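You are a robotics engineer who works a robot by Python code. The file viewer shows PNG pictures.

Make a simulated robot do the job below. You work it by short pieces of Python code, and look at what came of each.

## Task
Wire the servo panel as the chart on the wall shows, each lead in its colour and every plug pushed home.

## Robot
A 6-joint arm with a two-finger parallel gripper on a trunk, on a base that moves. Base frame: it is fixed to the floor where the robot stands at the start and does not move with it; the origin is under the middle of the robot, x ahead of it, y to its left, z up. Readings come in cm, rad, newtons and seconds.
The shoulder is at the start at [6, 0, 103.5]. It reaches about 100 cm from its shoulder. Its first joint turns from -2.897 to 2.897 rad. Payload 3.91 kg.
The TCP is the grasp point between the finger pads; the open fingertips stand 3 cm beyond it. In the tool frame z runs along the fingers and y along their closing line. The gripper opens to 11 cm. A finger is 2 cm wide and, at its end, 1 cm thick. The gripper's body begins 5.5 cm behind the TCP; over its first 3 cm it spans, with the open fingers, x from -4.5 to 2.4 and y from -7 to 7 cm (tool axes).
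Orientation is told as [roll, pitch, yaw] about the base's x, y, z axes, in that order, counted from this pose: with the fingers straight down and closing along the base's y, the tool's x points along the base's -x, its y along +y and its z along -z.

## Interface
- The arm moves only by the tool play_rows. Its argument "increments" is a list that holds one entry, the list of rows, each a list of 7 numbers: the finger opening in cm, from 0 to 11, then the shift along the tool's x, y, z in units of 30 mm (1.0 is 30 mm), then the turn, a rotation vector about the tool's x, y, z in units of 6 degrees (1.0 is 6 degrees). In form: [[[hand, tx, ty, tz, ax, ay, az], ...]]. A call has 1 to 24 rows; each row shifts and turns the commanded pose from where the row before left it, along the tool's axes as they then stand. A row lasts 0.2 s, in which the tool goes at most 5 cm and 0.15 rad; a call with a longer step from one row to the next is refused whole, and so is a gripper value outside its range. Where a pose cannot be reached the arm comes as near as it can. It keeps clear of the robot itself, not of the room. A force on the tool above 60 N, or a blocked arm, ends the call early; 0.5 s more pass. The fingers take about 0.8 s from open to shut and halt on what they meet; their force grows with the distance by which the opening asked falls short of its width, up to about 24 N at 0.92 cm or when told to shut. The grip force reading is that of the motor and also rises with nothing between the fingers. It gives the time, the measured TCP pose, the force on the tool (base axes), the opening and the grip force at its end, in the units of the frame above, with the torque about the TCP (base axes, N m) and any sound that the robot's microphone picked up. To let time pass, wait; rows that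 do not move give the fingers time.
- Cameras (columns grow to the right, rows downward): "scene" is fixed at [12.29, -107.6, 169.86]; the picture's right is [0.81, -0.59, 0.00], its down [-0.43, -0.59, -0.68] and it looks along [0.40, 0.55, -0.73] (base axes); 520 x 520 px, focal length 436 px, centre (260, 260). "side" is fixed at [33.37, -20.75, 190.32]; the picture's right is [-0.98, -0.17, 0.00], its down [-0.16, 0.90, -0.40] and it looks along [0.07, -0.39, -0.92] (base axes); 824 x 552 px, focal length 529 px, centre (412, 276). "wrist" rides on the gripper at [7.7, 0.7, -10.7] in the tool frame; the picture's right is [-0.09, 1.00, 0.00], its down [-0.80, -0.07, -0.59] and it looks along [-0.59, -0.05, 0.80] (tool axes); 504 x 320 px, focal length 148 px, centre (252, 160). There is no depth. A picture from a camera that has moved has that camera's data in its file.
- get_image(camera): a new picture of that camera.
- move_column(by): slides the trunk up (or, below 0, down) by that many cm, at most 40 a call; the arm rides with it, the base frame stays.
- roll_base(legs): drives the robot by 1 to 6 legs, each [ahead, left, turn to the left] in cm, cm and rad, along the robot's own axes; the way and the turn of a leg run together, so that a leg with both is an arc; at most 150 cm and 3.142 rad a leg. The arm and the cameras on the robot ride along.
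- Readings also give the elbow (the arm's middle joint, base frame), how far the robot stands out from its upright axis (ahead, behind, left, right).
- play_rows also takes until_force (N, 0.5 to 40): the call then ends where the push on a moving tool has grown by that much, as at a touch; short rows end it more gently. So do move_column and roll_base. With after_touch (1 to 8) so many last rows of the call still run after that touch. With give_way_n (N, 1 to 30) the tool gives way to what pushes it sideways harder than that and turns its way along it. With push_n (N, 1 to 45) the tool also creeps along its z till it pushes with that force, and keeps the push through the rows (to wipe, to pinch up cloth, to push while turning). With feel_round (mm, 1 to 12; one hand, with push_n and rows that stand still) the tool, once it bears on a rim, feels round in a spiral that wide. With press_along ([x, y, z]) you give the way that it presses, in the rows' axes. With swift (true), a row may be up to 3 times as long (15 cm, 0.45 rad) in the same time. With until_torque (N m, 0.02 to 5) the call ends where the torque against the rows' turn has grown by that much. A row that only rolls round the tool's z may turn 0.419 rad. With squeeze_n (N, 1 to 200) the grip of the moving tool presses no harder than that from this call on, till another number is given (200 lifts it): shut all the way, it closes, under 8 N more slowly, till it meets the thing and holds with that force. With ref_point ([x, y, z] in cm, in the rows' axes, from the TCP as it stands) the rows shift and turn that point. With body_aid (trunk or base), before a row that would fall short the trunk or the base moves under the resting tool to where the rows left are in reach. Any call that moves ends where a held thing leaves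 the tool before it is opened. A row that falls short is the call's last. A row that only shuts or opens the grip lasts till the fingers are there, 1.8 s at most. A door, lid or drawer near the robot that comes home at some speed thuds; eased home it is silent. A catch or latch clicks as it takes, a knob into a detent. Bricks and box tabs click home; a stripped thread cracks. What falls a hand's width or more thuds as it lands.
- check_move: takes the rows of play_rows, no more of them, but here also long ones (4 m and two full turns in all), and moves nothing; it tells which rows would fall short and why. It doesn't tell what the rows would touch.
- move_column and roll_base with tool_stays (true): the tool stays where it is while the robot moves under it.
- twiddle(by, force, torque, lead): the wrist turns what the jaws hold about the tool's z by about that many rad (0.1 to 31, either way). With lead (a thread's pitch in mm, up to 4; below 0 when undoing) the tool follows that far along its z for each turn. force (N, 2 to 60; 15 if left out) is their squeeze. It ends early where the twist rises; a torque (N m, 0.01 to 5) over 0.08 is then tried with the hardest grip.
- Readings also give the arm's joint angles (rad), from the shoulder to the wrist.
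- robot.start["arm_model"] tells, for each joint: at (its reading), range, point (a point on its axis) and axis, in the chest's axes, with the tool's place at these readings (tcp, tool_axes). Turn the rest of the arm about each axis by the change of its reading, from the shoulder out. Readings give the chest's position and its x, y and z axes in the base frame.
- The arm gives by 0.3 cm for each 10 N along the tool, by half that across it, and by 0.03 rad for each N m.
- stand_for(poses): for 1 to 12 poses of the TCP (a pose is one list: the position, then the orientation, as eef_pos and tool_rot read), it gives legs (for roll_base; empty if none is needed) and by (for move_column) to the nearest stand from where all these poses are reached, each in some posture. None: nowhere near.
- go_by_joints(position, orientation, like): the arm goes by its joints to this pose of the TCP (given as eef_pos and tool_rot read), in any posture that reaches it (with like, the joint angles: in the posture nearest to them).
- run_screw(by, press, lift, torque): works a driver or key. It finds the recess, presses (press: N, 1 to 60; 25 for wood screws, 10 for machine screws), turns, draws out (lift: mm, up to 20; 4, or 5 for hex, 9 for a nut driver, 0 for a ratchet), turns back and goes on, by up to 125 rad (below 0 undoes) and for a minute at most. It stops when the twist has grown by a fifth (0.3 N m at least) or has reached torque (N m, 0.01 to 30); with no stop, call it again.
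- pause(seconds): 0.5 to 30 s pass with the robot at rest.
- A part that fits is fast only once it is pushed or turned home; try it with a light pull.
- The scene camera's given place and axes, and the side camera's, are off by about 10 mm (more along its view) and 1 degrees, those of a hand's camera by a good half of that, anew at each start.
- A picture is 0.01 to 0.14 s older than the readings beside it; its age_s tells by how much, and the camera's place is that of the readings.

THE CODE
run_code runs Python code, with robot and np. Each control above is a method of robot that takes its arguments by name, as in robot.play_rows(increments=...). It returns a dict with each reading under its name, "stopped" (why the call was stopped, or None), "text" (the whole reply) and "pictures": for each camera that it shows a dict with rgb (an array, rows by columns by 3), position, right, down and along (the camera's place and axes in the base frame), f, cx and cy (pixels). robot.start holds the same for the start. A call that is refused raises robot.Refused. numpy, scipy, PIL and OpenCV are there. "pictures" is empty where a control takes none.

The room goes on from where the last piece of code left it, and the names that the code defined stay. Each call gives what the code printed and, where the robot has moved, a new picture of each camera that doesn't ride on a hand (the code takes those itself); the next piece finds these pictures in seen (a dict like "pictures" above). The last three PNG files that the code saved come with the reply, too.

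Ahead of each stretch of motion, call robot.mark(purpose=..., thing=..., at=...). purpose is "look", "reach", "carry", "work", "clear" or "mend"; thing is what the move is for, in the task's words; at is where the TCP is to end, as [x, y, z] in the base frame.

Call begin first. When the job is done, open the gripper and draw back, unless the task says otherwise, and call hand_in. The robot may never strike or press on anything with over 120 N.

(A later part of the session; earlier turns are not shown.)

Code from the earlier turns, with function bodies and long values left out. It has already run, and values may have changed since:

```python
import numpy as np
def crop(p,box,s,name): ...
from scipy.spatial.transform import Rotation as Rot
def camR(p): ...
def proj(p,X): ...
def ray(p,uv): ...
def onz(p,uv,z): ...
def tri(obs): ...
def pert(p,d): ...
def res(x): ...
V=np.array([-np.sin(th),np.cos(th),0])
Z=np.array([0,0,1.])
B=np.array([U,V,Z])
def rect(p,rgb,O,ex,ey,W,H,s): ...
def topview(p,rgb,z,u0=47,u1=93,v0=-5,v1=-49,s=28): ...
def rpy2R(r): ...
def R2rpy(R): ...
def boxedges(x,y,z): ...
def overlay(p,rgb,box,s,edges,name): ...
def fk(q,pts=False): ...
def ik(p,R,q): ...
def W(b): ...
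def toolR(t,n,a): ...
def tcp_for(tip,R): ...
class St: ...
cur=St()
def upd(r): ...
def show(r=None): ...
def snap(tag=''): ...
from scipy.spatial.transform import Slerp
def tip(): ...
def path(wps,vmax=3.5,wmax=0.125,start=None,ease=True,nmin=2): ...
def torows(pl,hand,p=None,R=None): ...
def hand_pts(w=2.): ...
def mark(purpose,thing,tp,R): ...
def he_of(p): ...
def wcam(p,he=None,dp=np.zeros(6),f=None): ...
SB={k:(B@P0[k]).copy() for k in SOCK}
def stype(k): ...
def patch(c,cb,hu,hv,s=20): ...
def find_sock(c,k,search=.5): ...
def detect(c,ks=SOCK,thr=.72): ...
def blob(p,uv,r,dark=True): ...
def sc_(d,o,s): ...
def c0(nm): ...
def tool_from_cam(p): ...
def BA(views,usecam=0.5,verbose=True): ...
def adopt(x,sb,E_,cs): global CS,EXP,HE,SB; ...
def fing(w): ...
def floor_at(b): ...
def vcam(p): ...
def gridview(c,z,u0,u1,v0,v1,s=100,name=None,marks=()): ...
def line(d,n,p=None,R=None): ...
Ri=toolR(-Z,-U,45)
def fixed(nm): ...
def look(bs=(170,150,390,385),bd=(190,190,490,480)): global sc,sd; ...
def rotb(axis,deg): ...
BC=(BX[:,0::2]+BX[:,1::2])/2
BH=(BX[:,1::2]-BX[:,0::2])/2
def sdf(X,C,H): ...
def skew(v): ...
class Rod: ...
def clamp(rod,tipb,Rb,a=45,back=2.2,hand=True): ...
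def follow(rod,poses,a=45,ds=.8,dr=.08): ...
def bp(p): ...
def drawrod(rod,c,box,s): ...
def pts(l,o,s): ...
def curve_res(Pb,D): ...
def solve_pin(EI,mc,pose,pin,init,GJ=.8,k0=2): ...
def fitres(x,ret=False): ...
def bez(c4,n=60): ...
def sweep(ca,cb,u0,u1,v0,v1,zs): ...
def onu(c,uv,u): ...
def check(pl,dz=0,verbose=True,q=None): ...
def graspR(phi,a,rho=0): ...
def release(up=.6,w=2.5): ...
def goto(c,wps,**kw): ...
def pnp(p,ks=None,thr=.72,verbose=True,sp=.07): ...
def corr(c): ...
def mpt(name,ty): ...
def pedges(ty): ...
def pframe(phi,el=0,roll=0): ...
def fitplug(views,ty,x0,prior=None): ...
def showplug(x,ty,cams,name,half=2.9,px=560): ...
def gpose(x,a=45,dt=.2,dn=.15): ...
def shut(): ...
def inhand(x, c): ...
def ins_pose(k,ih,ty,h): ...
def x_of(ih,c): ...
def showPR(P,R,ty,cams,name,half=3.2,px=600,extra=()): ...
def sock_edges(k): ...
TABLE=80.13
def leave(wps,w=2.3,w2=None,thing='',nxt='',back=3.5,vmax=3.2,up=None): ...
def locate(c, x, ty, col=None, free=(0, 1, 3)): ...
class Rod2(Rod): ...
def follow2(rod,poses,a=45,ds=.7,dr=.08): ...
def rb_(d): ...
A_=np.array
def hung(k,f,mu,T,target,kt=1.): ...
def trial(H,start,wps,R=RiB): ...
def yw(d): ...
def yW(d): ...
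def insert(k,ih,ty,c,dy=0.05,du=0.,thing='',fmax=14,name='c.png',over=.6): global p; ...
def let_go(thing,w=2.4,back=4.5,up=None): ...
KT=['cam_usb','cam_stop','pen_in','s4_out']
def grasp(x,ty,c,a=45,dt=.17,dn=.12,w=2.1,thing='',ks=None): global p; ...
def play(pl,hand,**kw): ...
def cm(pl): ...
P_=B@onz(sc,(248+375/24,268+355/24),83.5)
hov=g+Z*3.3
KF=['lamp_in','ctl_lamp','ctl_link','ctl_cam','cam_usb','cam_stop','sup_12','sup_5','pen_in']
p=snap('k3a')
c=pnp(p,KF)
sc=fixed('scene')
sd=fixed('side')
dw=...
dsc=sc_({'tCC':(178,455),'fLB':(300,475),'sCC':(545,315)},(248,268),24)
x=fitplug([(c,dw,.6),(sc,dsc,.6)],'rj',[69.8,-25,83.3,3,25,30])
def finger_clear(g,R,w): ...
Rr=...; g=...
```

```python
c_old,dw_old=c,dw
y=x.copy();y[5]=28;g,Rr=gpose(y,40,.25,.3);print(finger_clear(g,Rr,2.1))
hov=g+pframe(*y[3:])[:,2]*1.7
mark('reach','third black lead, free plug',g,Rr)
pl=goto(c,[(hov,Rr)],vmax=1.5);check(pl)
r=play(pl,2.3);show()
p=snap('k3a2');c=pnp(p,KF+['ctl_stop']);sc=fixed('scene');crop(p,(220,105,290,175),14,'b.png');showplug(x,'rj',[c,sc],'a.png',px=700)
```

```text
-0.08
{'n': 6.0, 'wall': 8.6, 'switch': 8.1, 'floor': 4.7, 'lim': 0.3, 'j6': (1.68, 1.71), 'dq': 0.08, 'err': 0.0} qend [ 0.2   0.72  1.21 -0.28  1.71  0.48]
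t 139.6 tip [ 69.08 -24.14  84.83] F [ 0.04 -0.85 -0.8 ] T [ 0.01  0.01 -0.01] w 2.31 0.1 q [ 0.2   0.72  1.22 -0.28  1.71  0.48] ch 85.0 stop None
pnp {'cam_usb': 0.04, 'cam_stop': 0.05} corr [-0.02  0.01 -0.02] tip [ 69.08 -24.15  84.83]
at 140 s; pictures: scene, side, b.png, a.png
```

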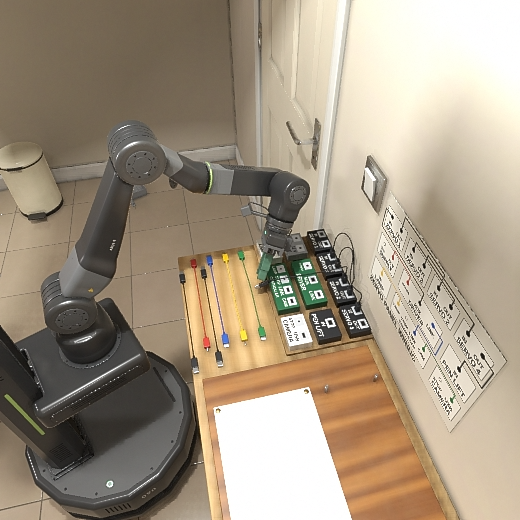

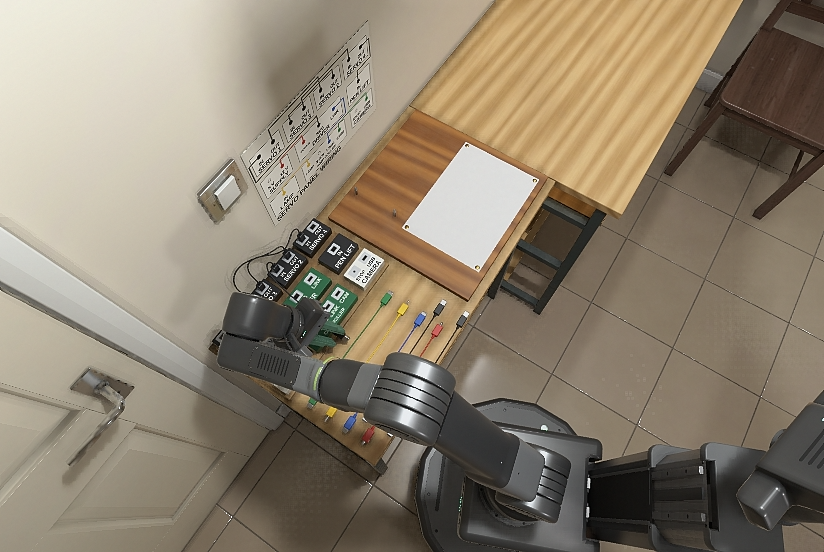

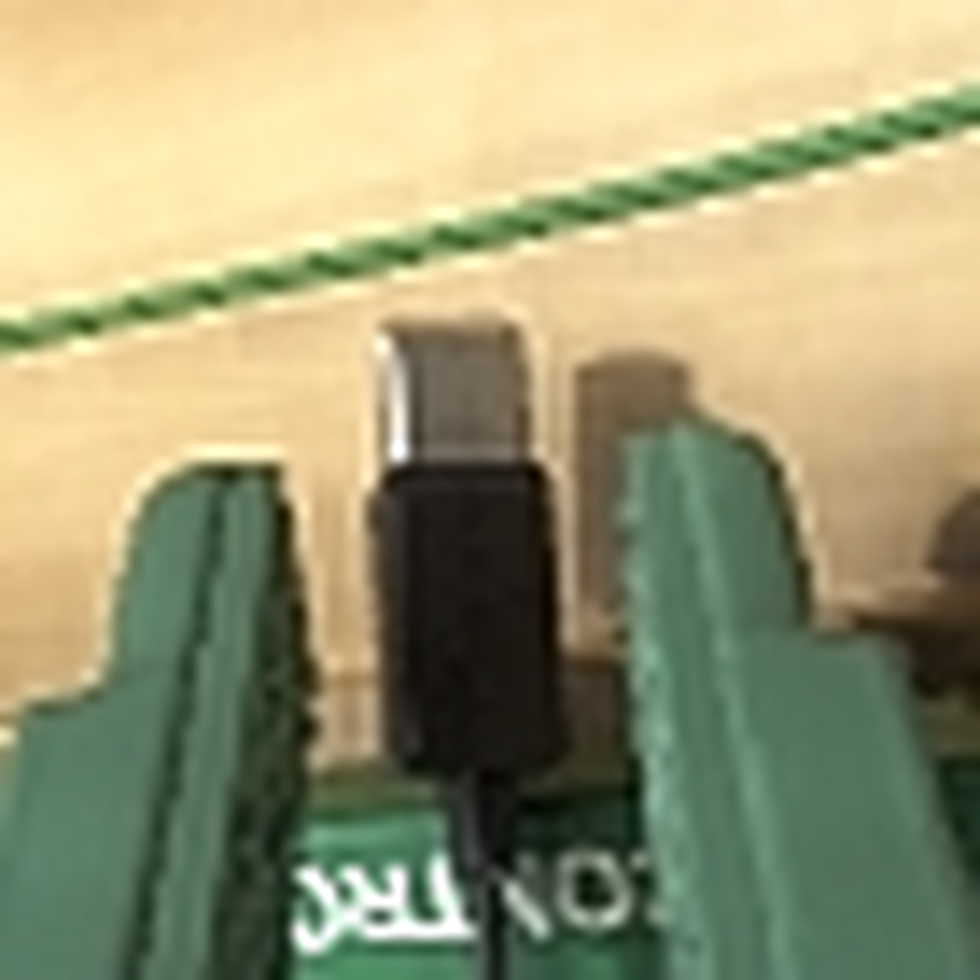

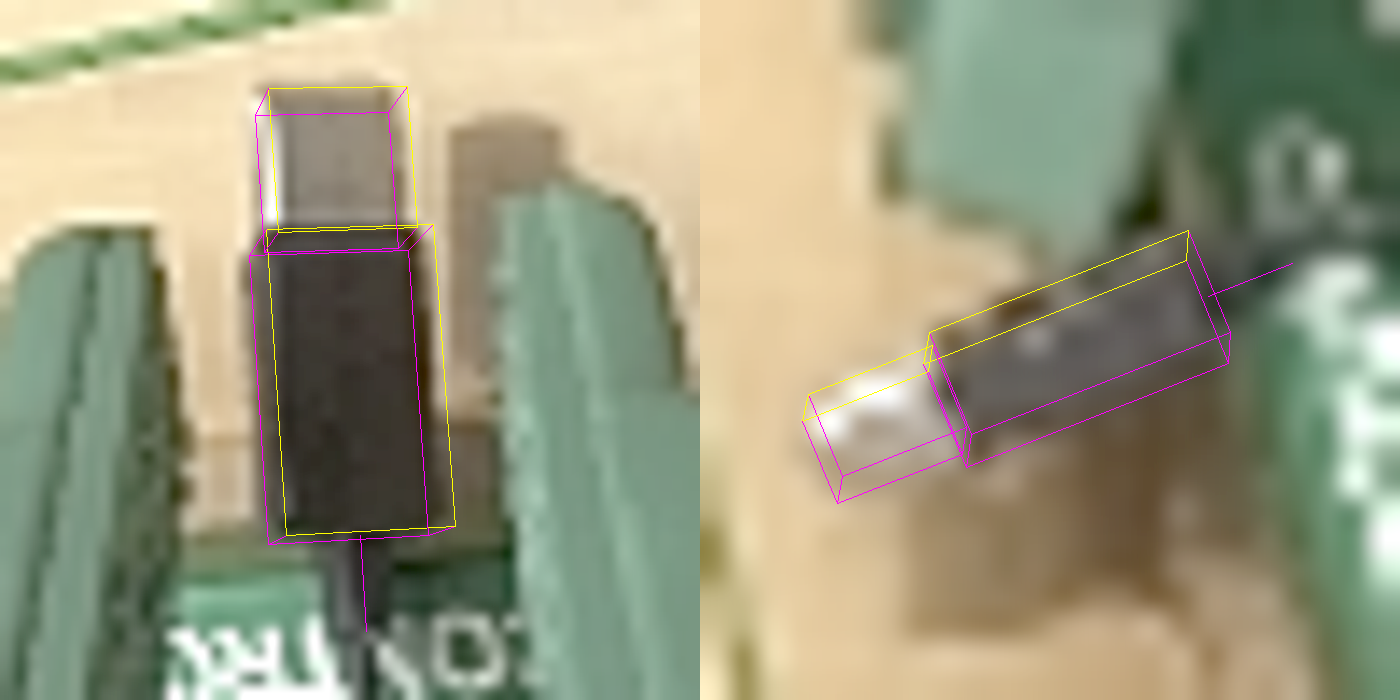

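```python
dw=sc_({'tLT':(398,318),'tRT':(524,318),'fLT':(398,462),'fRT':(550,462),'rRT':(568,768),'rLT':(403,772),'fLB':(370,488)},(220,105),14)
x=fitplug([(c_old,dw_old,.6),(c,dw,.6),(sc,dsc,.6)],'rj',x)
y=x.copy();y[5]=29;y[:3]+=B@pframe(*y[3:])[:,1]*.08;print(finger_clear(*gpose(y,40,.22,.3),2.0))
g,Rr=gpose(y,40,.22,.3);mark('reach','third black lead, free plug',g,Rr)
pl=goto(c,[(g,Rr)],vmax=.6,ease=False);check(pl)
r=play(pl,2.0,until_force=5);show()
if not r['stopped']:
    p=snap('k3a3');c3_=pnp(p,KF+['ctl_stop']);shut();p=snap('k3a4');c=pnp(p,KF+['ctl_stop']);sc=fixed('scene');sd=fixed('side')
    showplug(x,'rj',[c3_,c,sd],'a.png',px=560)
```

```text
plug [ 69.77 -25.1   83.26   0.03  18.6   42.28] sd [0.02 0.03 0.07 0.78 1.57 2.73] rms 0.69
0.02
{'n': 3.0, 'wall': 8.4, 'switch': 9.6, 'floor': 3.2, 'lim': 0.31, 'j6': (1.67, 1.7), 'dq': 0.01, 'err': 0.0} qend [ 0.21  0.74  1.23 -0.29  1.67  0.5 ]
t 140.7 tip [ 69.49 -24.94  83.53] F [ 0.49 -0.12 -0.2 ] T [-0.02 -0.02  0.  ] w 2.0 0.1 q [ 0.21  0.74  1.23 -0.29  1.67  0.5 ] ch 85.0 stop None
pnp {'cam_usb': 0.03, 'cam_stop': 0.02} corr [ 0. -0.  0.] tip [ 69.45 -24.95  83.55]
t 141.5 tip [ 69.48 -24.92  83.54] F [ 0.51  0.33 -0.3 ] T [-0.04 -0.01  0.01] w 1.41 24.3 q [ 0.21  0.74  1.23 -0.29  1.67  0.5 ] ch 85.0 stop None
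pnp {'cam_usb': 0.03, 'cam_stop': 0.07} corr [-0.02 -0.01  0.  ] tip [ 69.42 -24.94  83.56]
at 142 s; pictures: scene, side, a.png
```

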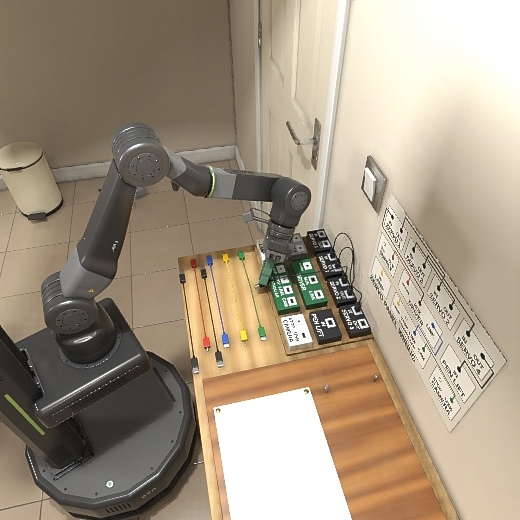

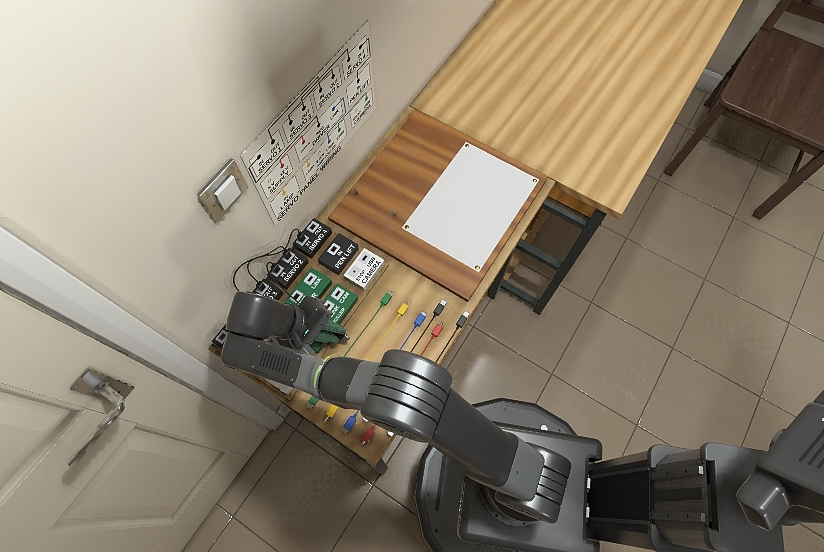

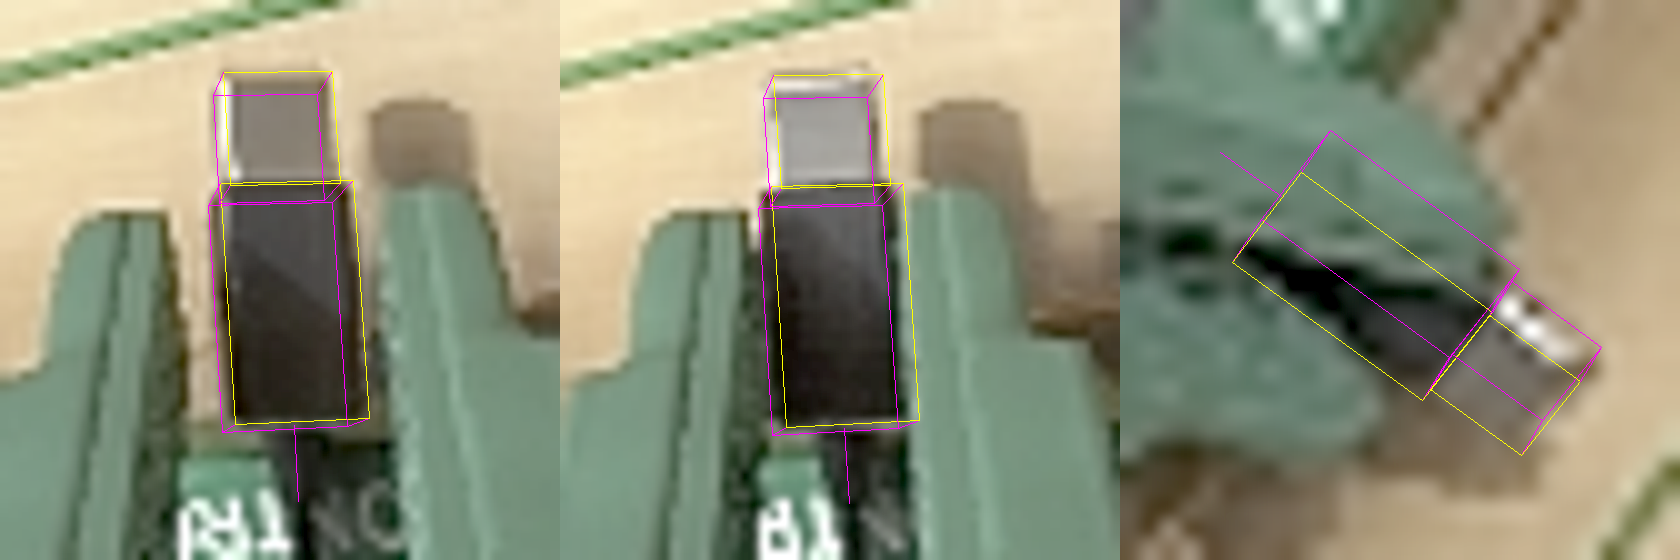

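```python
def mk_ih(y,c,a):
    ih=inhand(y,c);a_=np.radians(a);Rp=np.array([[np.cos(a_),0,np.sin(a_)],[0,0,0],[np.sin(a_),0,-np.cos(a_)]]).T;Rp[:,1]=np.cross(Rp[:,2],Rp[:,0])
    pos=ih[0].copy();pos[1]=.05;print('in hand t,n',pos@Rp[:,0],pos@Rp[:,2]);return pos,Rp
ih=mk_ih(y,c,40);showPR(*x_of(ih,c),'rj',[c,sd],'a.png')
g,Rs_=ins_pose('s1_out',ih,'rj',1.15)
mid=Rot.from_matrix([cur.R,Rs_]).mean().as_matrix()
pl=path([(tip()+W([.4,.5,2.2]),cur.R),(W([79,-19.5,91]),mid),(g+W([-2.2,0,1.8]),Rs_),(g,Rs_)],vmax=2.6);check(pl);print(cm(pl))
print(np.array([check(pl[:i+1],verbose=False)['q'][3:] for i in range(len(pl))]).T)
i=check(pl,verbose=False);check([(g-Z*2.4-3*Rs_[:,2],Rs_)],q=i['q'])
```

```text
in hand t,n -0.23470254807604018 -0.42522826731009256
{'n': 15.0, 'wall': 6.6, 'switch': 9.2, 'floor': 4.4, 'lim': 0.3, 'j6': (0.15, 1.7), 'dq': 0.37, 'err': 0.0} qend [ 0.23  0.62  1.59 -1.13  0.15  1.24]
every row is in reach
[[-0.29 -0.29 -0.3  -0.3  -0.31 -0.31 -0.32 -0.34 -0.36 -0.4  -0.47 -0.59 -0.97 -1.08 -1.13]
 [ 1.7   1.7   1.62  1.54  1.45  1.35  1.23  1.09  0.94  0.77  0.6   0.41  0.2   0.16  0.15]
 [ 0.49  0.49  0.48  0.48  0.48  0.48  0.49  0.51  0.53  0.57  0.64  0.75  1.09  1.19  1.24]]
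{'n': 1.0, 'wall': 6.6, 'switch': 16.5, 'floor': 2.7, 'lim': 1.03, 'j6': (0.08, 0.08), 'dq': 0.6, 'err': 0.0} qend [ 0.31  0.66  1.63 -1.73  0.08  1.8 ]
at 142 s; pictures: scene, side, a.png
```

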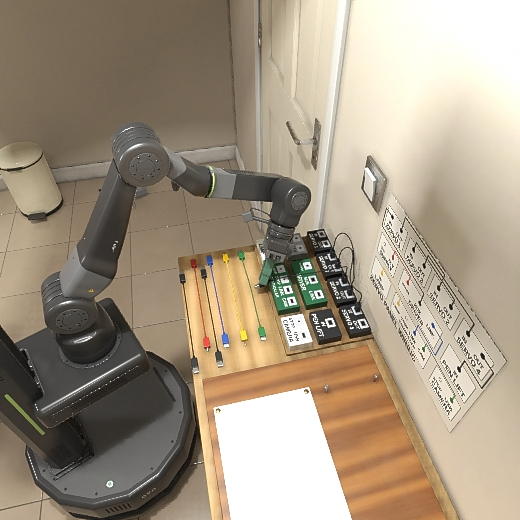

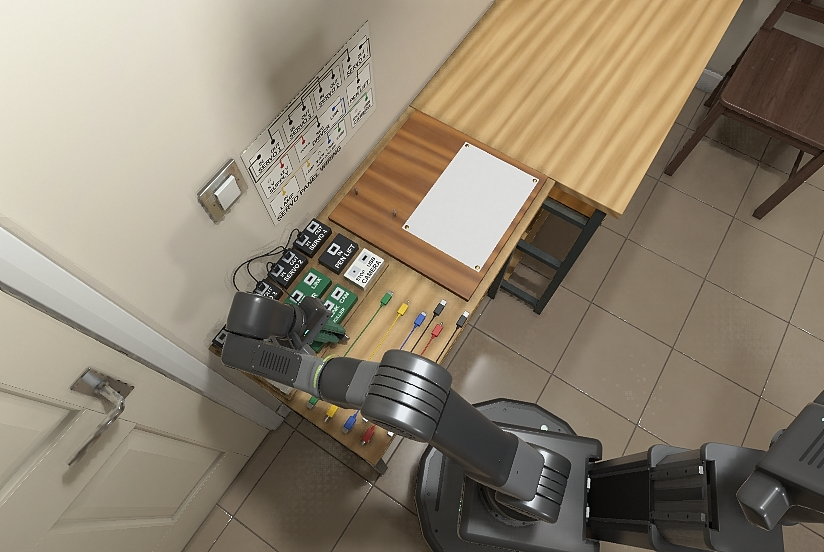

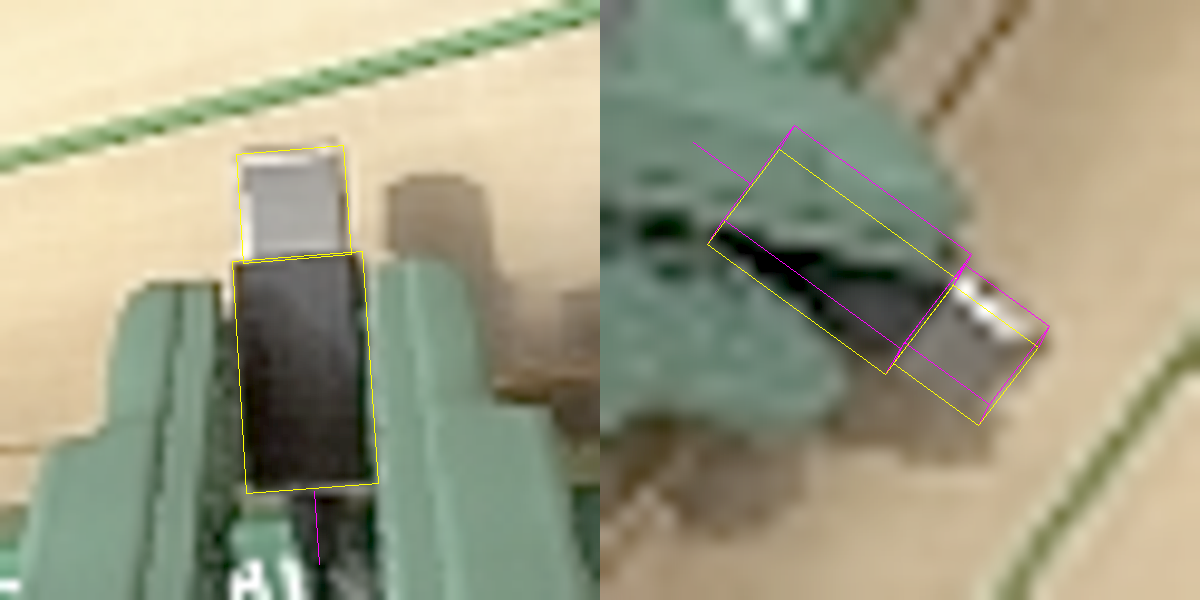

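```python
mark('carry','third black lead to SERVO 1 OUT',g,Rs_)
mid=Rot.from_matrix([cur.R,Rs_]).mean(weights=[.4,.6]).as_matrix()
pl=path([(tip()+W([.4,.5,2.2]),cur.R),(W([80,-19,91]),mid)],vmax=2.6);check(pl)
r=play(pl,0)
upd(robot.move_column(by=-9,tool_stays=True));show()
pl=path([(g+W([-2.2,0,1.7]),Rs_),(g,Rs_)],vmax=2.2);i=check(pl)
r=play(pl,0);show()
p=snap('pre s1_out');c=pnp(p,['s1_in','s1_out','sup_12','sup_5','drv_pow','drv_bus'],thr=.6);sc=fixed('scene');sd=fixed('side')
showPR(*x_of(ih,c),'rj',[c,sc],'c.png',extra=sock_edges('s1_out'));crop(p,(100,60,350,220),5,'a.png')
```

```text
{'n': 9.0, 'wall': 8.2, 'switch': 9.2, 'floor': 4.5, 'lim': 0.3, 'j6': (0.97, 1.71), 'dq': 0.13, 'err': 0.0} qend [ 0.15  0.5   1.36 -0.35  0.97  0.52]
t 146.6 tip [ 79.93 -19.11  90.89] F [-0.25  1.09  0.2 ] T [0.01 0.01 0.  ] w 1.41 23.9 q [ 0.15  0.44  1.18 -0.31  1.2   0.43] ch 75.9 stop None
{'n': 7.0, 'wall': 6.6, 'switch': 13.7, 'floor': 5.1, 'lim': 0.88, 'j6': (0.42, 1.13), 'dq': 0.19, 'err': 0.0} qend [ 0.17  0.52  1.39 -0.47  0.42  0.59]
t 148.4 tip [ 89.61 -15.3   86.73] F [0.09 0.04 0.4 ] T [0.03 0.   0.01] w 1.41 24.3 q [ 0.17  0.52  1.39 -0.46  0.41  0.58] ch 75.9 stop None
pnp {'s1_in': 0.65, 's1_out': 1.15, 'sup_12': 0.15, 'sup_5': 0.06, 'drv_pow': 0.04} corr [0.02 0.09 0.04] tip [ 89.7  -15.17  86.83]
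at 148 s; pictures: scene, side, c.png, a.png
```

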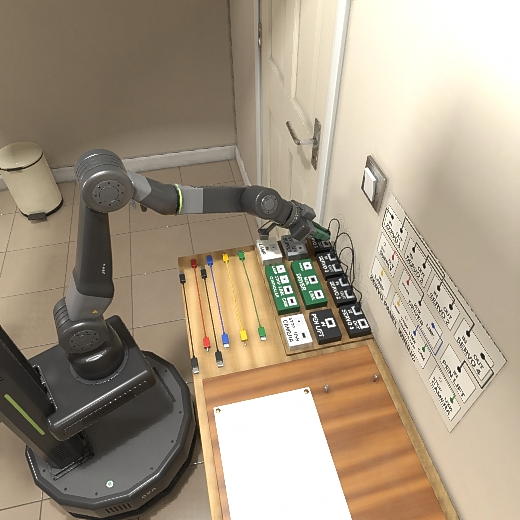

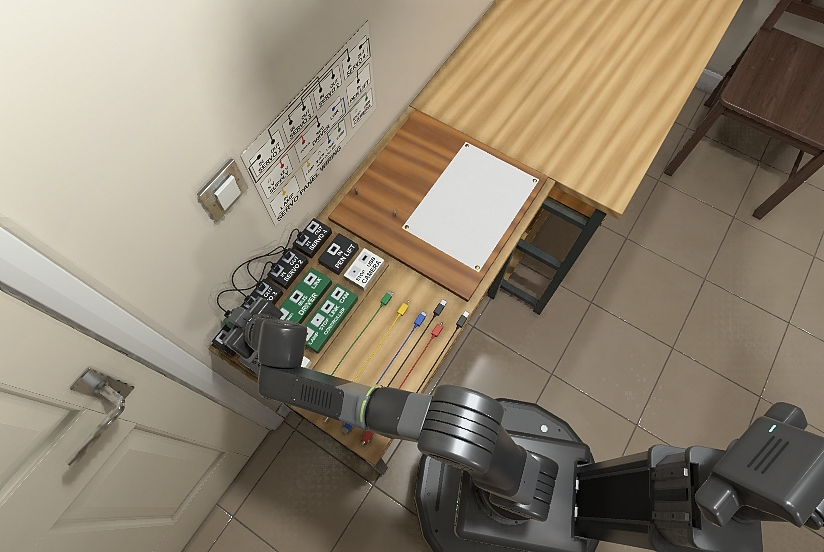

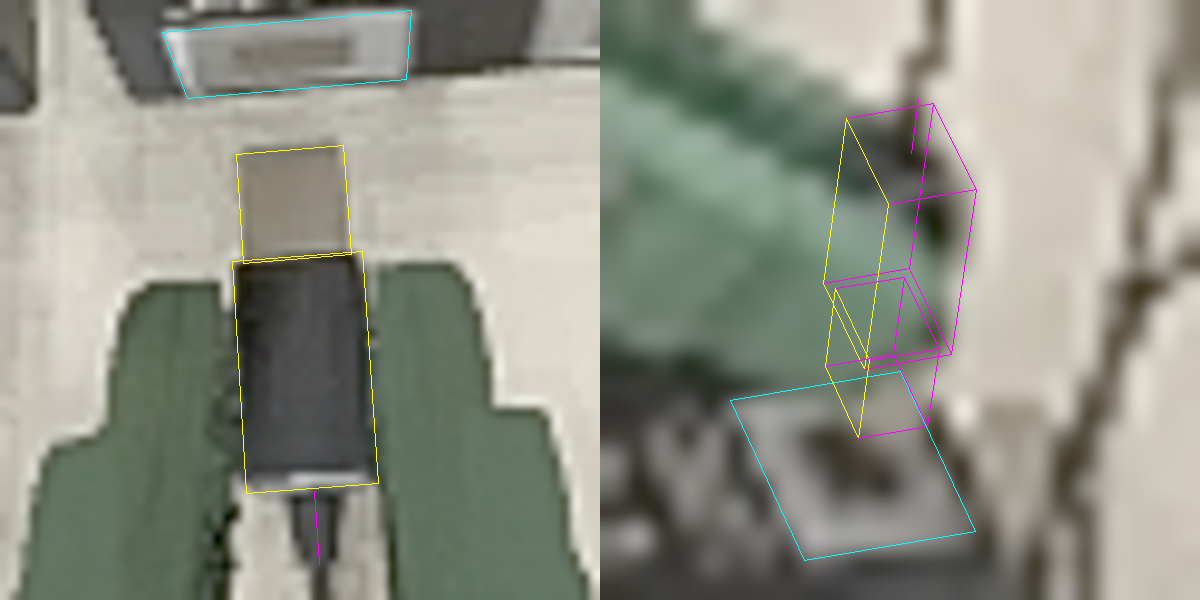

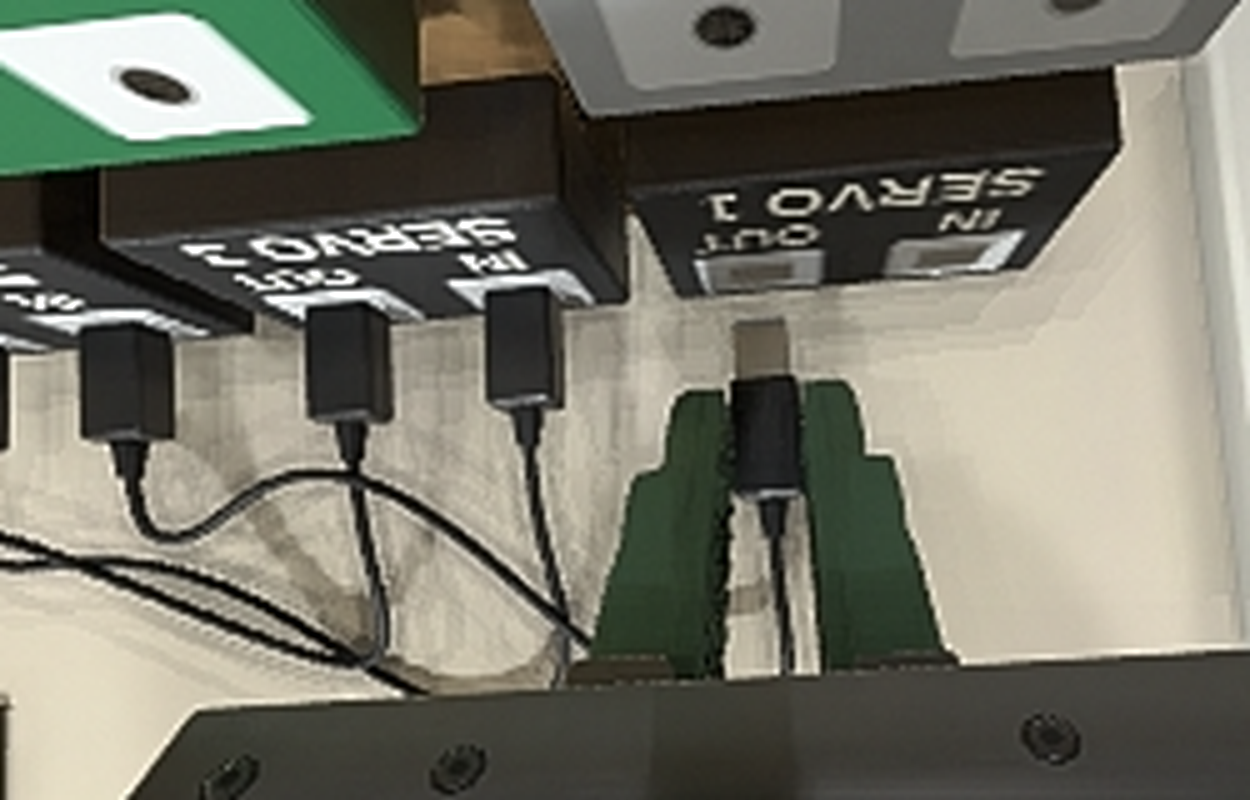

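```python
r=insert('s1_out',ih,'rj',c,du=.06,thing='third black lead, plug into SERVO 1 OUT',over=.55,fmax=15)
```

```text
offset [-0.07  0.08 -1.13]
t 151.6 tip [ 89.62 -14.96  84.49] F [ 1.26 -0.66  7.9 ] T [-0.05 -0.19 -0.04] w 1.41 24.3 q [ 0.17  0.54  1.45 -0.58  0.33  0.71] ch 75.9 stop None
depth 1.11 of 1.2 heard snap
at 152 s; pictures: scene, side, c.png
```

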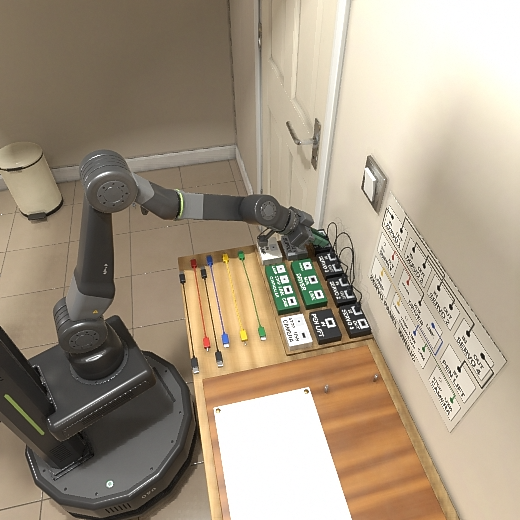

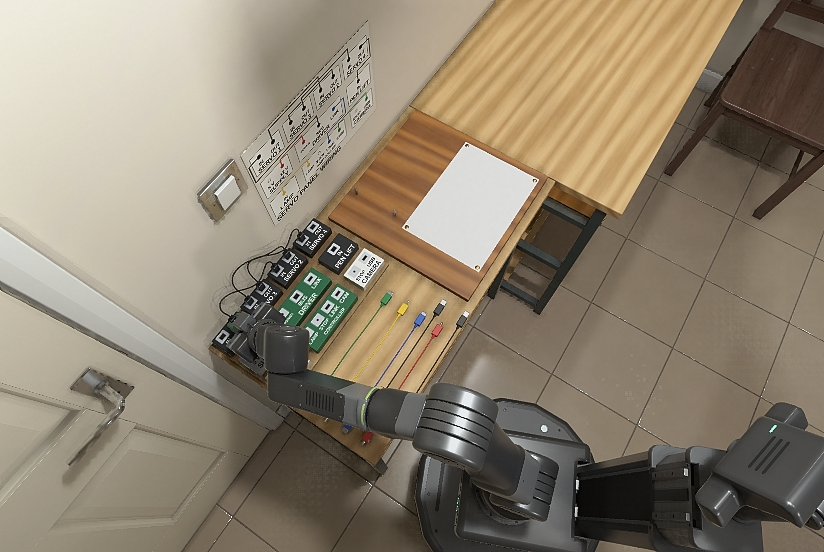

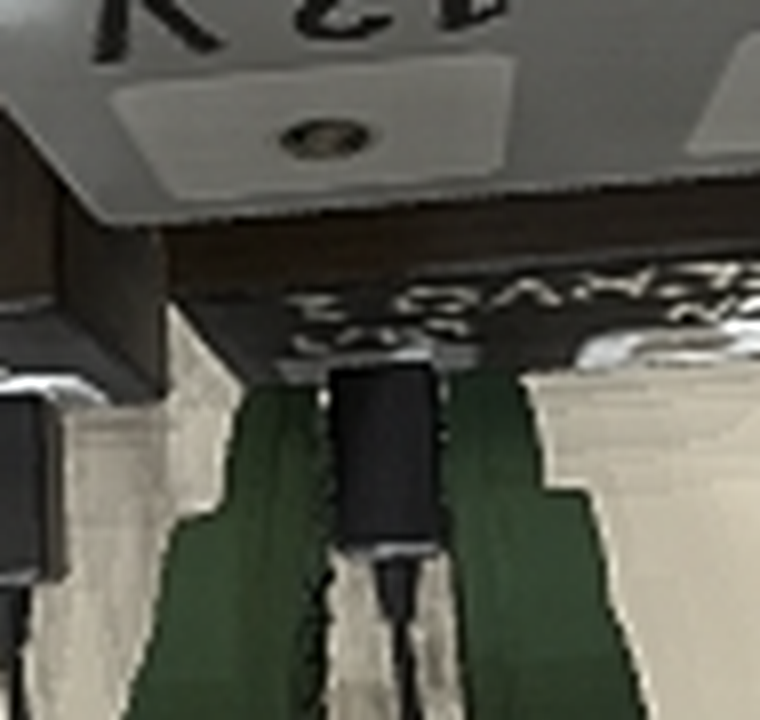

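```python
Rga=toolR(V,Z,45);Rgb=toolR(-V,Z,45)
def mix(Ra,Rb,w): return Slerp([0,1],Rot.from_matrix([Ra,Rb]))(w).as_matrix()
def qs(wps,start,trunk,q=(.5,.3,1.8,.8,1.3,1.2)):
    pl=path(wps,start=start);ch=cur.ch.copy();ch[2]=trunk;Q=[]
    for a,Ra in pl: q,e=ik(cur.chR.T@(a-ch),cur.chR.T@Ra,q);Q.append(q.copy())
    Q=np.array(Q);print('trunk',trunk,'J2min %.2f'%Q[:,1].min(),'J4max %.2f'%Q[:,2].max(),'J6 %.2f %.2f'%(Q[:,4].min(),Q[:,4].max()),'dq %.2f'%np.abs(np.diff(Q,axis=0)).max(),'end',Q[-1]);return Q[-1]
s0=(W([55.15,-15.5,80.8]),Rga)
for w in(.3,.45,.6):
    A1=[(s0[0]+W([0,-.8,3]),Rga),(W([56,-23.5,90]),mix(Rga,Ri,w))];q=qs(A1,s0,76)
    q=qs([(W([62,-18,103.2]),mix(Rga,yW(-15),(1+w)/2-.05)),(W([68,-10,102.7]),yW(-15))],(A1[-1][0]+Z*13,A1[-1][1]),89,q)
    q=qs([(W([70.5,-10,102.6]),yW(-20)),(W([77,-10,100.8]),yW(-20)),(W([84,-10.5,94.8]),yW(-5)),(W([88.5,-11,88.8]),Ri),(W([90,-11,84.6]),Ri)],(W([68,-10,102.7]),yW(-15)),89,q)
```

```text
trunk 76 J2min 0.07 J4max 1.68 J6 1.48 1.58 dq 0.08 end [0.59 0.07 1.5  0.45 1.55 0.9 ]
trunk 89 J2min 0.05 J4max 1.81 J6 0.82 1.52 dq 0.13 end [-0.19  0.13  1.81 -0.82  0.82  1.32]
trunk 89 J2min 0.17 J4max 1.76 J6 0.19 0.85 dq 0.16 end [ 0.16  0.74  1.55 -1.13  0.19  1.3 ]
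trunk 76 J2min -0.01 J4max 1.67 J6 1.40 1.54 dq 0.08 end [ 0.49 -0.01  1.58  0.3   1.4   0.75]
trunk 89 J2min -0.01 J4max 1.81 J6 0.82 1.36 dq 0.14 end [-0.19  0.13  1.81 -0.82  0.82  1.32]
trunk 89 J2min 0.17 J4max 1.76 J6 0.19 0.85 dq 0.16 end [ 0.16  0.74  1.55 -1.13  0.19  1.3 ]
trunk 76 J2min -0.10 J4max 1.68 J6 1.23 1.53 dq 0.06 end [ 0.39 -0.1   1.68  0.16  1.23  0.63]
trunk 89 J2min -0.09 J4max 1.81 J6 0.82 1.18 dq 0.17 end [-0.19  0.13  1.81 -0.82  0.82  1.32]
trunk 89 J2min 0.17 J4max 1.76 J6 0.19 0.85 dq 0.16 end [ 0.16  0.74  1.55 -1.13  0.19  1.3 ]
at 152 s; pictures: none, as the robot has not moved
```

```python
PAR=((1.5,1.9,.6,1),(1.0,1.0,.9,1),(2.0,1.2,.4,1),(1.2,1.5,1.0,1),(1.5,1.5,.7,.4))
def simhang(T):
    H=[]
    for k,f,mu,kt in PAR:
        rod=Rod2(k=k,f=f,mu=mu,kt=kt);rod.step(*clamp(rod,*T[0],back=1.45+rod.boot));follow2(rod,T);H.append(rod);print('  hang',rod.state())
    return H
m4=mix(Rga,Ri,.4)
T=[(A_([55.15,-15.5,80.8]),B@Rga),(A_([55.15,-16.3,83.8]),B@Rga),(A_([56,-24,91]),B@m4),(A_([56,-24,103.2]),B@m4),(A_([62,-18,103.2]),B@mix(Rga,yW(-15),.68)),(A_([68,-10,102.7]),yw(-15))]
H1=simhang(T)
for nm,w in(('a',[(70.5,-10,102.6,yw(-20)),(77,-10,100.8,yw(-20)),(84,-10.5,94.8,yw(-5)),(88.5,-11,88.8)]),('b',[(70.5,-10,102.6,yw(-20)),(77,-10,101,yw(-20)),(84,-10.5,96,yw(-5)),(89,-11,90.5)]),('c',[(70.5,-10,102.6,yw(0)),(77,-10,101,yw(0)),(84,-10.5,96,yw(0)),(89,-11,90.5)])):
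    print(nm);trial(H1,T[-1],w+[(89.9,-11,86.9),(89.9,-11,84.6)])
```

```text
hang body [ 72.  -16.2  85.9] nose [ 72.4 -17.1  83.7] phi -115 el 64 wide [ 0.7   0.7  -0.16]
  hang body [ 70.  -12.1  84.5] nose [ 70.3 -12.4  82.1] phi -130 el 80 wide [ 0.74  0.67 -0.01]
  hang body [ 70.4 -14.3  85.5] nose [ 70.5 -14.9  83.1] phi -104 el 75 wide [ 0.72  0.68 -0.13]
  hang body [ 70.3 -12.8  84.7] nose [ 70.5 -13.2  82.3] phi -120 el 79 wide [ 0.68  0.73 -0.06]
  hang body [ 70.3 -13.2  85. ] nose [ 70.5 -13.6  82.6] phi -116 el 77 wide [ 0.68  0.73 -0.08]
a
    body [ 78.7 -18.4  81.5] nose [ 76.2 -18.7  81.3] phi -6 el 4 wide [ 0.1  -0.32 -0.94]
    body [ 70.6 -12.2  84.1] nose [ 68.2 -12.6  83.9] phi -8 el 4 wide [-0.1   0.92 -0.38]
    body [ 73.3 -12.9  84.2] nose [ 70.8 -13.1  84.3] phi -4 el -2 wide [-0.07  0.9  -0.43]
    body [ 71.2 -13.4  84.1] nose [ 68.8 -13.9  84.1] phi -10 el 1 wide [-0.16  0.9  -0.41]
    body [ 80.2 -12.6  84.4] nose [ 78.1 -11.4  85. ] phi 31 el -13 wide [ 0.27  0.73 -0.63]
b
    body [ 78.5 -18.6  83.9] nose [ 76.7 -20.3  84.1] phi -44 el -4 wide [-0.57  0.54 -0.62]
    body [ 80.  -12.2  84.2] nose [ 77.6 -11.6  84.3] phi 14 el -2 wide [ 0.2   0.86 -0.46]
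    body [ 80.1 -18.5  81.6] nose [ 77.7 -18.2  81.3] phi 6 el 8 wide [ 0.07 -0.5  -0.86]
    body [ 71.5 -12.9  84.1] nose [ 69.1 -13.2  84.1] phi -8 el 2 wide [-0.12  0.91 -0.39]
    body [ 71.7 -13.   84.2] nose [ 69.3 -13.3  84.1] phi -8 el 1 wide [-0.12  0.9  -0.41]
c
    body [ 77.1 -17.3  83.5] nose [ 75.3 -18.9  82.8] phi -40 el 18 wide [-0.47  0.77 -0.43]
    body [ 70.9 -11.7  84. ] nose [ 68.5 -12.   83.8] phi -5 el 5 wide [-0.06  0.96 -0.26]
    body [ 74.5 -11.7  84.1] nose [ 72.1 -11.6  84.4] phi 1 el -6 wide [-0.01  0.98 -0.2 ]
    body [ 70.9 -11.7  84. ] nose [ 68.5 -12.   83.8] phi -5 el 4 wide [-0.08  0.97 -0.22]
    body [ 73.2 -12.1  84.1] nose [ 70.7 -12.2  84.1] phi -4 el -1 wide [-0.07  0.98 -0.19]
at 152 s; pictures: none, as the robot has not moved
```

```python
import inspect,types
names=[n for n,v in globals().items() if isinstance(v,types.FunctionType) and not n.startswith('_')]
print(names)
print(KT,KF); print(SB.keys()); show()
```

```text
['crop', 'least_squares', 'camR', 'proj', 'ray', 'onz', 'tri', 'pert', 'res', 'rect', 'topview', 'rpy2R', 'R2rpy', 'boxedges', 'overlay', 'fk', 'ik', 'W', 'toolR', 'tcp_for', 'tip', 'upd', 'show', 'snap', 'path', 'torows', 'hand_pts', 'floor_at', 'check', 'play', 'mark', 'he_of', 'wcam', 'stype', 'gaussian_filter', 'map_coordinates', 'patch', 'find_sock', 'detect', 'blob', 'sc_', 'c0', 'tool_from_cam', 'BA', 'adopt', 'fing', 'vcam', 'gridview', 'line', 'fixed', 'look', 'rotb', 'minimize', 'sdf', 'skew', 'clamp', 'follow', 'bp', 'drawrod', 'pts', 'curve_res', 'solve_pin', 'rs', 'fitres', 'bez', 'cv', 'pnp', 'sweep', 'onu', 'graspR', 'release', 'corr', 'goto', 'mpt', 'pedges', 'pframe', 'fitplug', 'showplug', 'gpose', 'shut', 'inhand', 'ins_pose', 'x_of', 'showPR', 'sock_edges', 'insert', 'leave', 'locate',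 'grasp', 'follow2', 'rb_', 'hung', 'trial', 'yw', 'yW', 'let_go', 'cm', 'finger_clear', 'mk_ih', 'mix', 'qs', 'simhang']
['cam_usb', 'cam_stop', 'pen_in', 's4_out'] ['lamp_in', 'ctl_lamp', 'ctl_link', 'ctl_cam', 'cam_usb', 'cam_stop', 'sup_12', 'sup_5', 'pen_in']
dict_keys(['lamp_in', 'sup_5', 'sup_12', 's1_in', 's1_out', 's3_in', 's3_out', 's2_in', 's2_out', 's4_in', 's4_out', 'drv_pow', 'drv_bus', 'drv_link', 'ctl_lamp', 'ctl_stop', 'ctl_link', 'ctl_cam', 'pen_in', 'cam_stop', 'cam_usb'])
t 151.6 tip [ 89.62 -14.96  84.49] F [ 1.26 -0.66  7.9 ] T [-0.05 -0.19 -0.04] w 1.41 24.3 q [ 0.17  0.54  1.45 -0.58  0.33  0.71] ch 75.9 stop None
at 152 s; pictures: none, as the robot has not moved
```

```python
sc=fixed('scene'); sd=fixed('side')
from PIL import Image
Image.fromarray(sc['rgb']).resize((1040,1040),Image.LANCZOS).save('a.png')
Image.fromarray(sd['rgb']).resize((1236,828),Image.LANCZOS).save('b.png')
for k in SB: print(k,SB[k])
```

```text
lamp_in [ 75.29 -13.02  83.48]
sup_5 [ 82.49 -11.03  83.48]
sup_12 [ 82.49 -15.02  83.48]
s1_in [ 90.   -11.05  83.48]
s1_out [ 89.99 -15.04  83.48]
s3_in [ 89.99 -20.23  83.48]
s3_out [ 89.99 -24.22  83.48]
s2_in [ 89.98 -29.43  83.48]
s2_out [ 89.98 -33.42  83.48]
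s4_in [ 89.98 -38.61  83.48]
s4_out [ 89.98 -42.61  83.48]
drv_pow [ 82.48 -21.81  83.48]
drv_bus [ 82.48 -26.81  83.48]
drv_link [ 82.48 -31.81  83.48]
ctl_lamp [ 75.29 -21.3   83.48]
ctl_stop [ 75.28 -25.    83.48]
ctl_link [ 75.28 -28.62  83.48]
ctl_cam [ 75.28 -32.29  83.48]
pen_in [ 82.47 -40.61  83.48]
cam_stop [ 75.28 -38.59  83.48]
cam_usb [ 75.27 -42.59  83.48]
at 152 s; pictures: a.png, b.png
```

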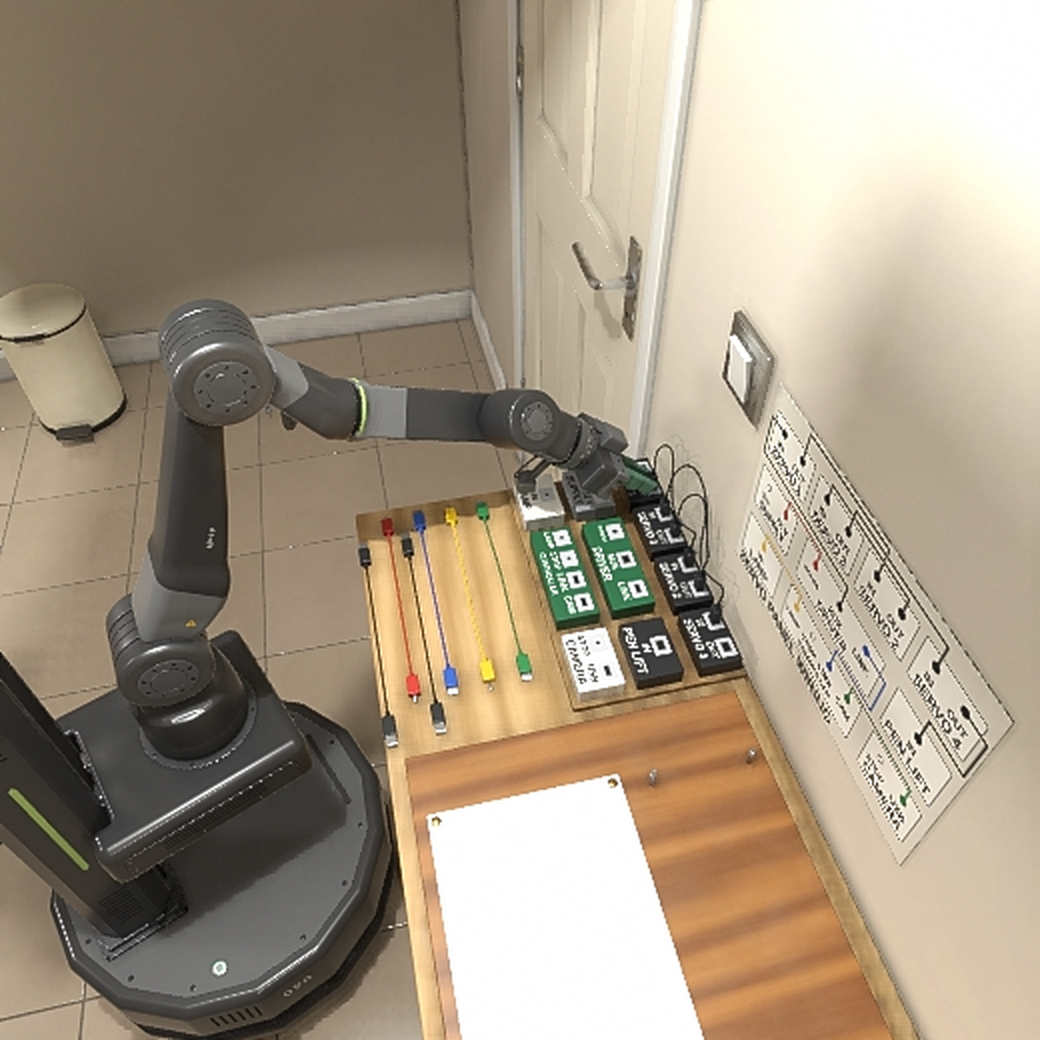

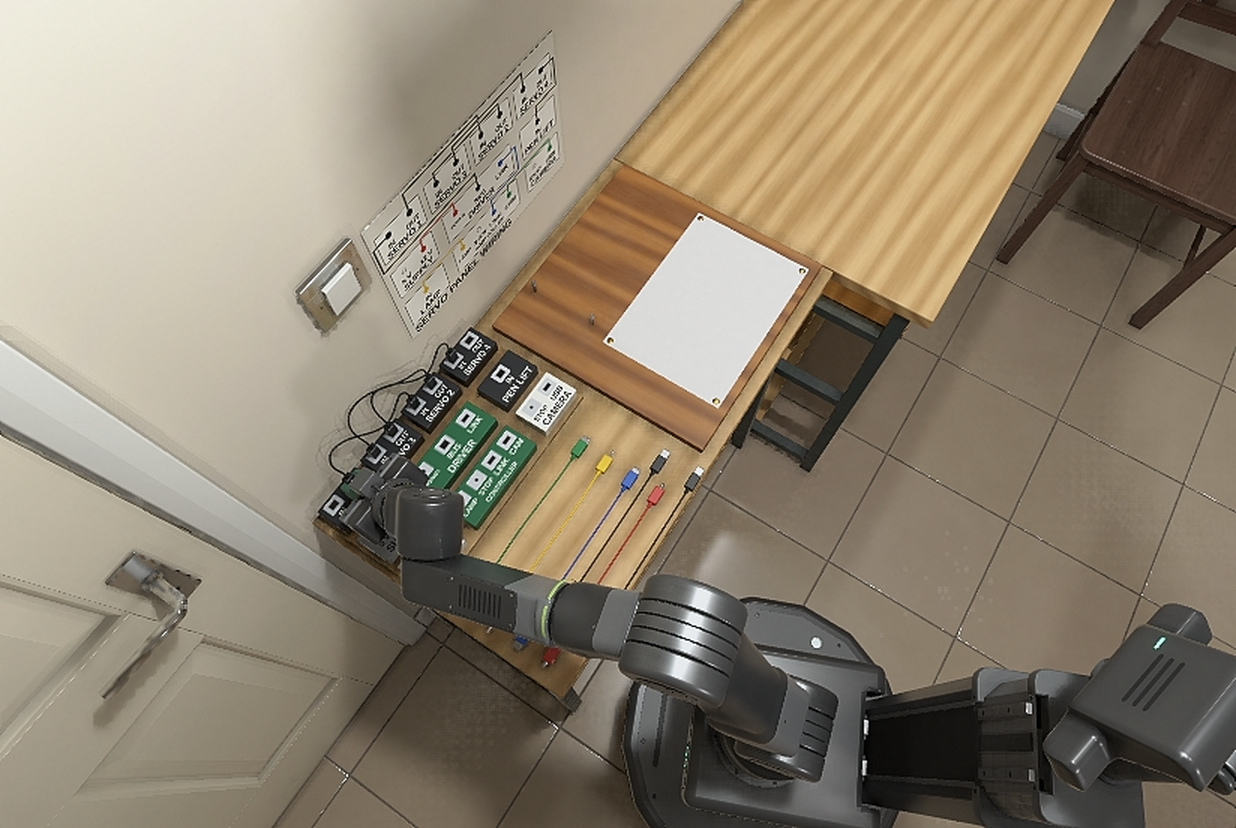

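```python
x=np.array([55.1,-15.7,TABLE+.5,90,0,0.])
showplug(x,'rj',[sc,sd],'a.png')
g,Rr=gpose(x,45,.17,.12); hov=g+Z*1.7-pframe(*x[3:])[:,0]*.4
wps=[(W([72,-15.5,91.5]),mix(cur.R,Rr,.5)),(hov+W([1.5,-2.0,3.5]),Rr),(hov,Rr)]
t1=tip()-3.5*cur.R[:,2]+Z*.8
qs([(t1,cur.R)]+wps,(tip(),cur.R),75.9,q=cur.q)
pl=path([(t1,cur.R)]+wps,vmax=3.2);check(pl);print(cm(pl))
print(np.abs(Rr-Rga).max())
```

```text
trunk 75.9 J2min 0.20 J4max 1.67 J6 0.37 1.59 dq 0.13 end [0.6  0.2  1.67 0.77 1.48 1.22]
{'n': 22.0, 'wall': 7.5, 'switch': 16.1, 'floor': 3.8, 'lim': 0.42, 'j6': (0.36, 1.59), 'dq': 0.13, 'err': 0.01} qend [0.6  0.2  1.68 0.77 1.48 1.22]
every row is in reach
5.551115123125783e-17
at 152 s; pictures: scene, side, a.png
```

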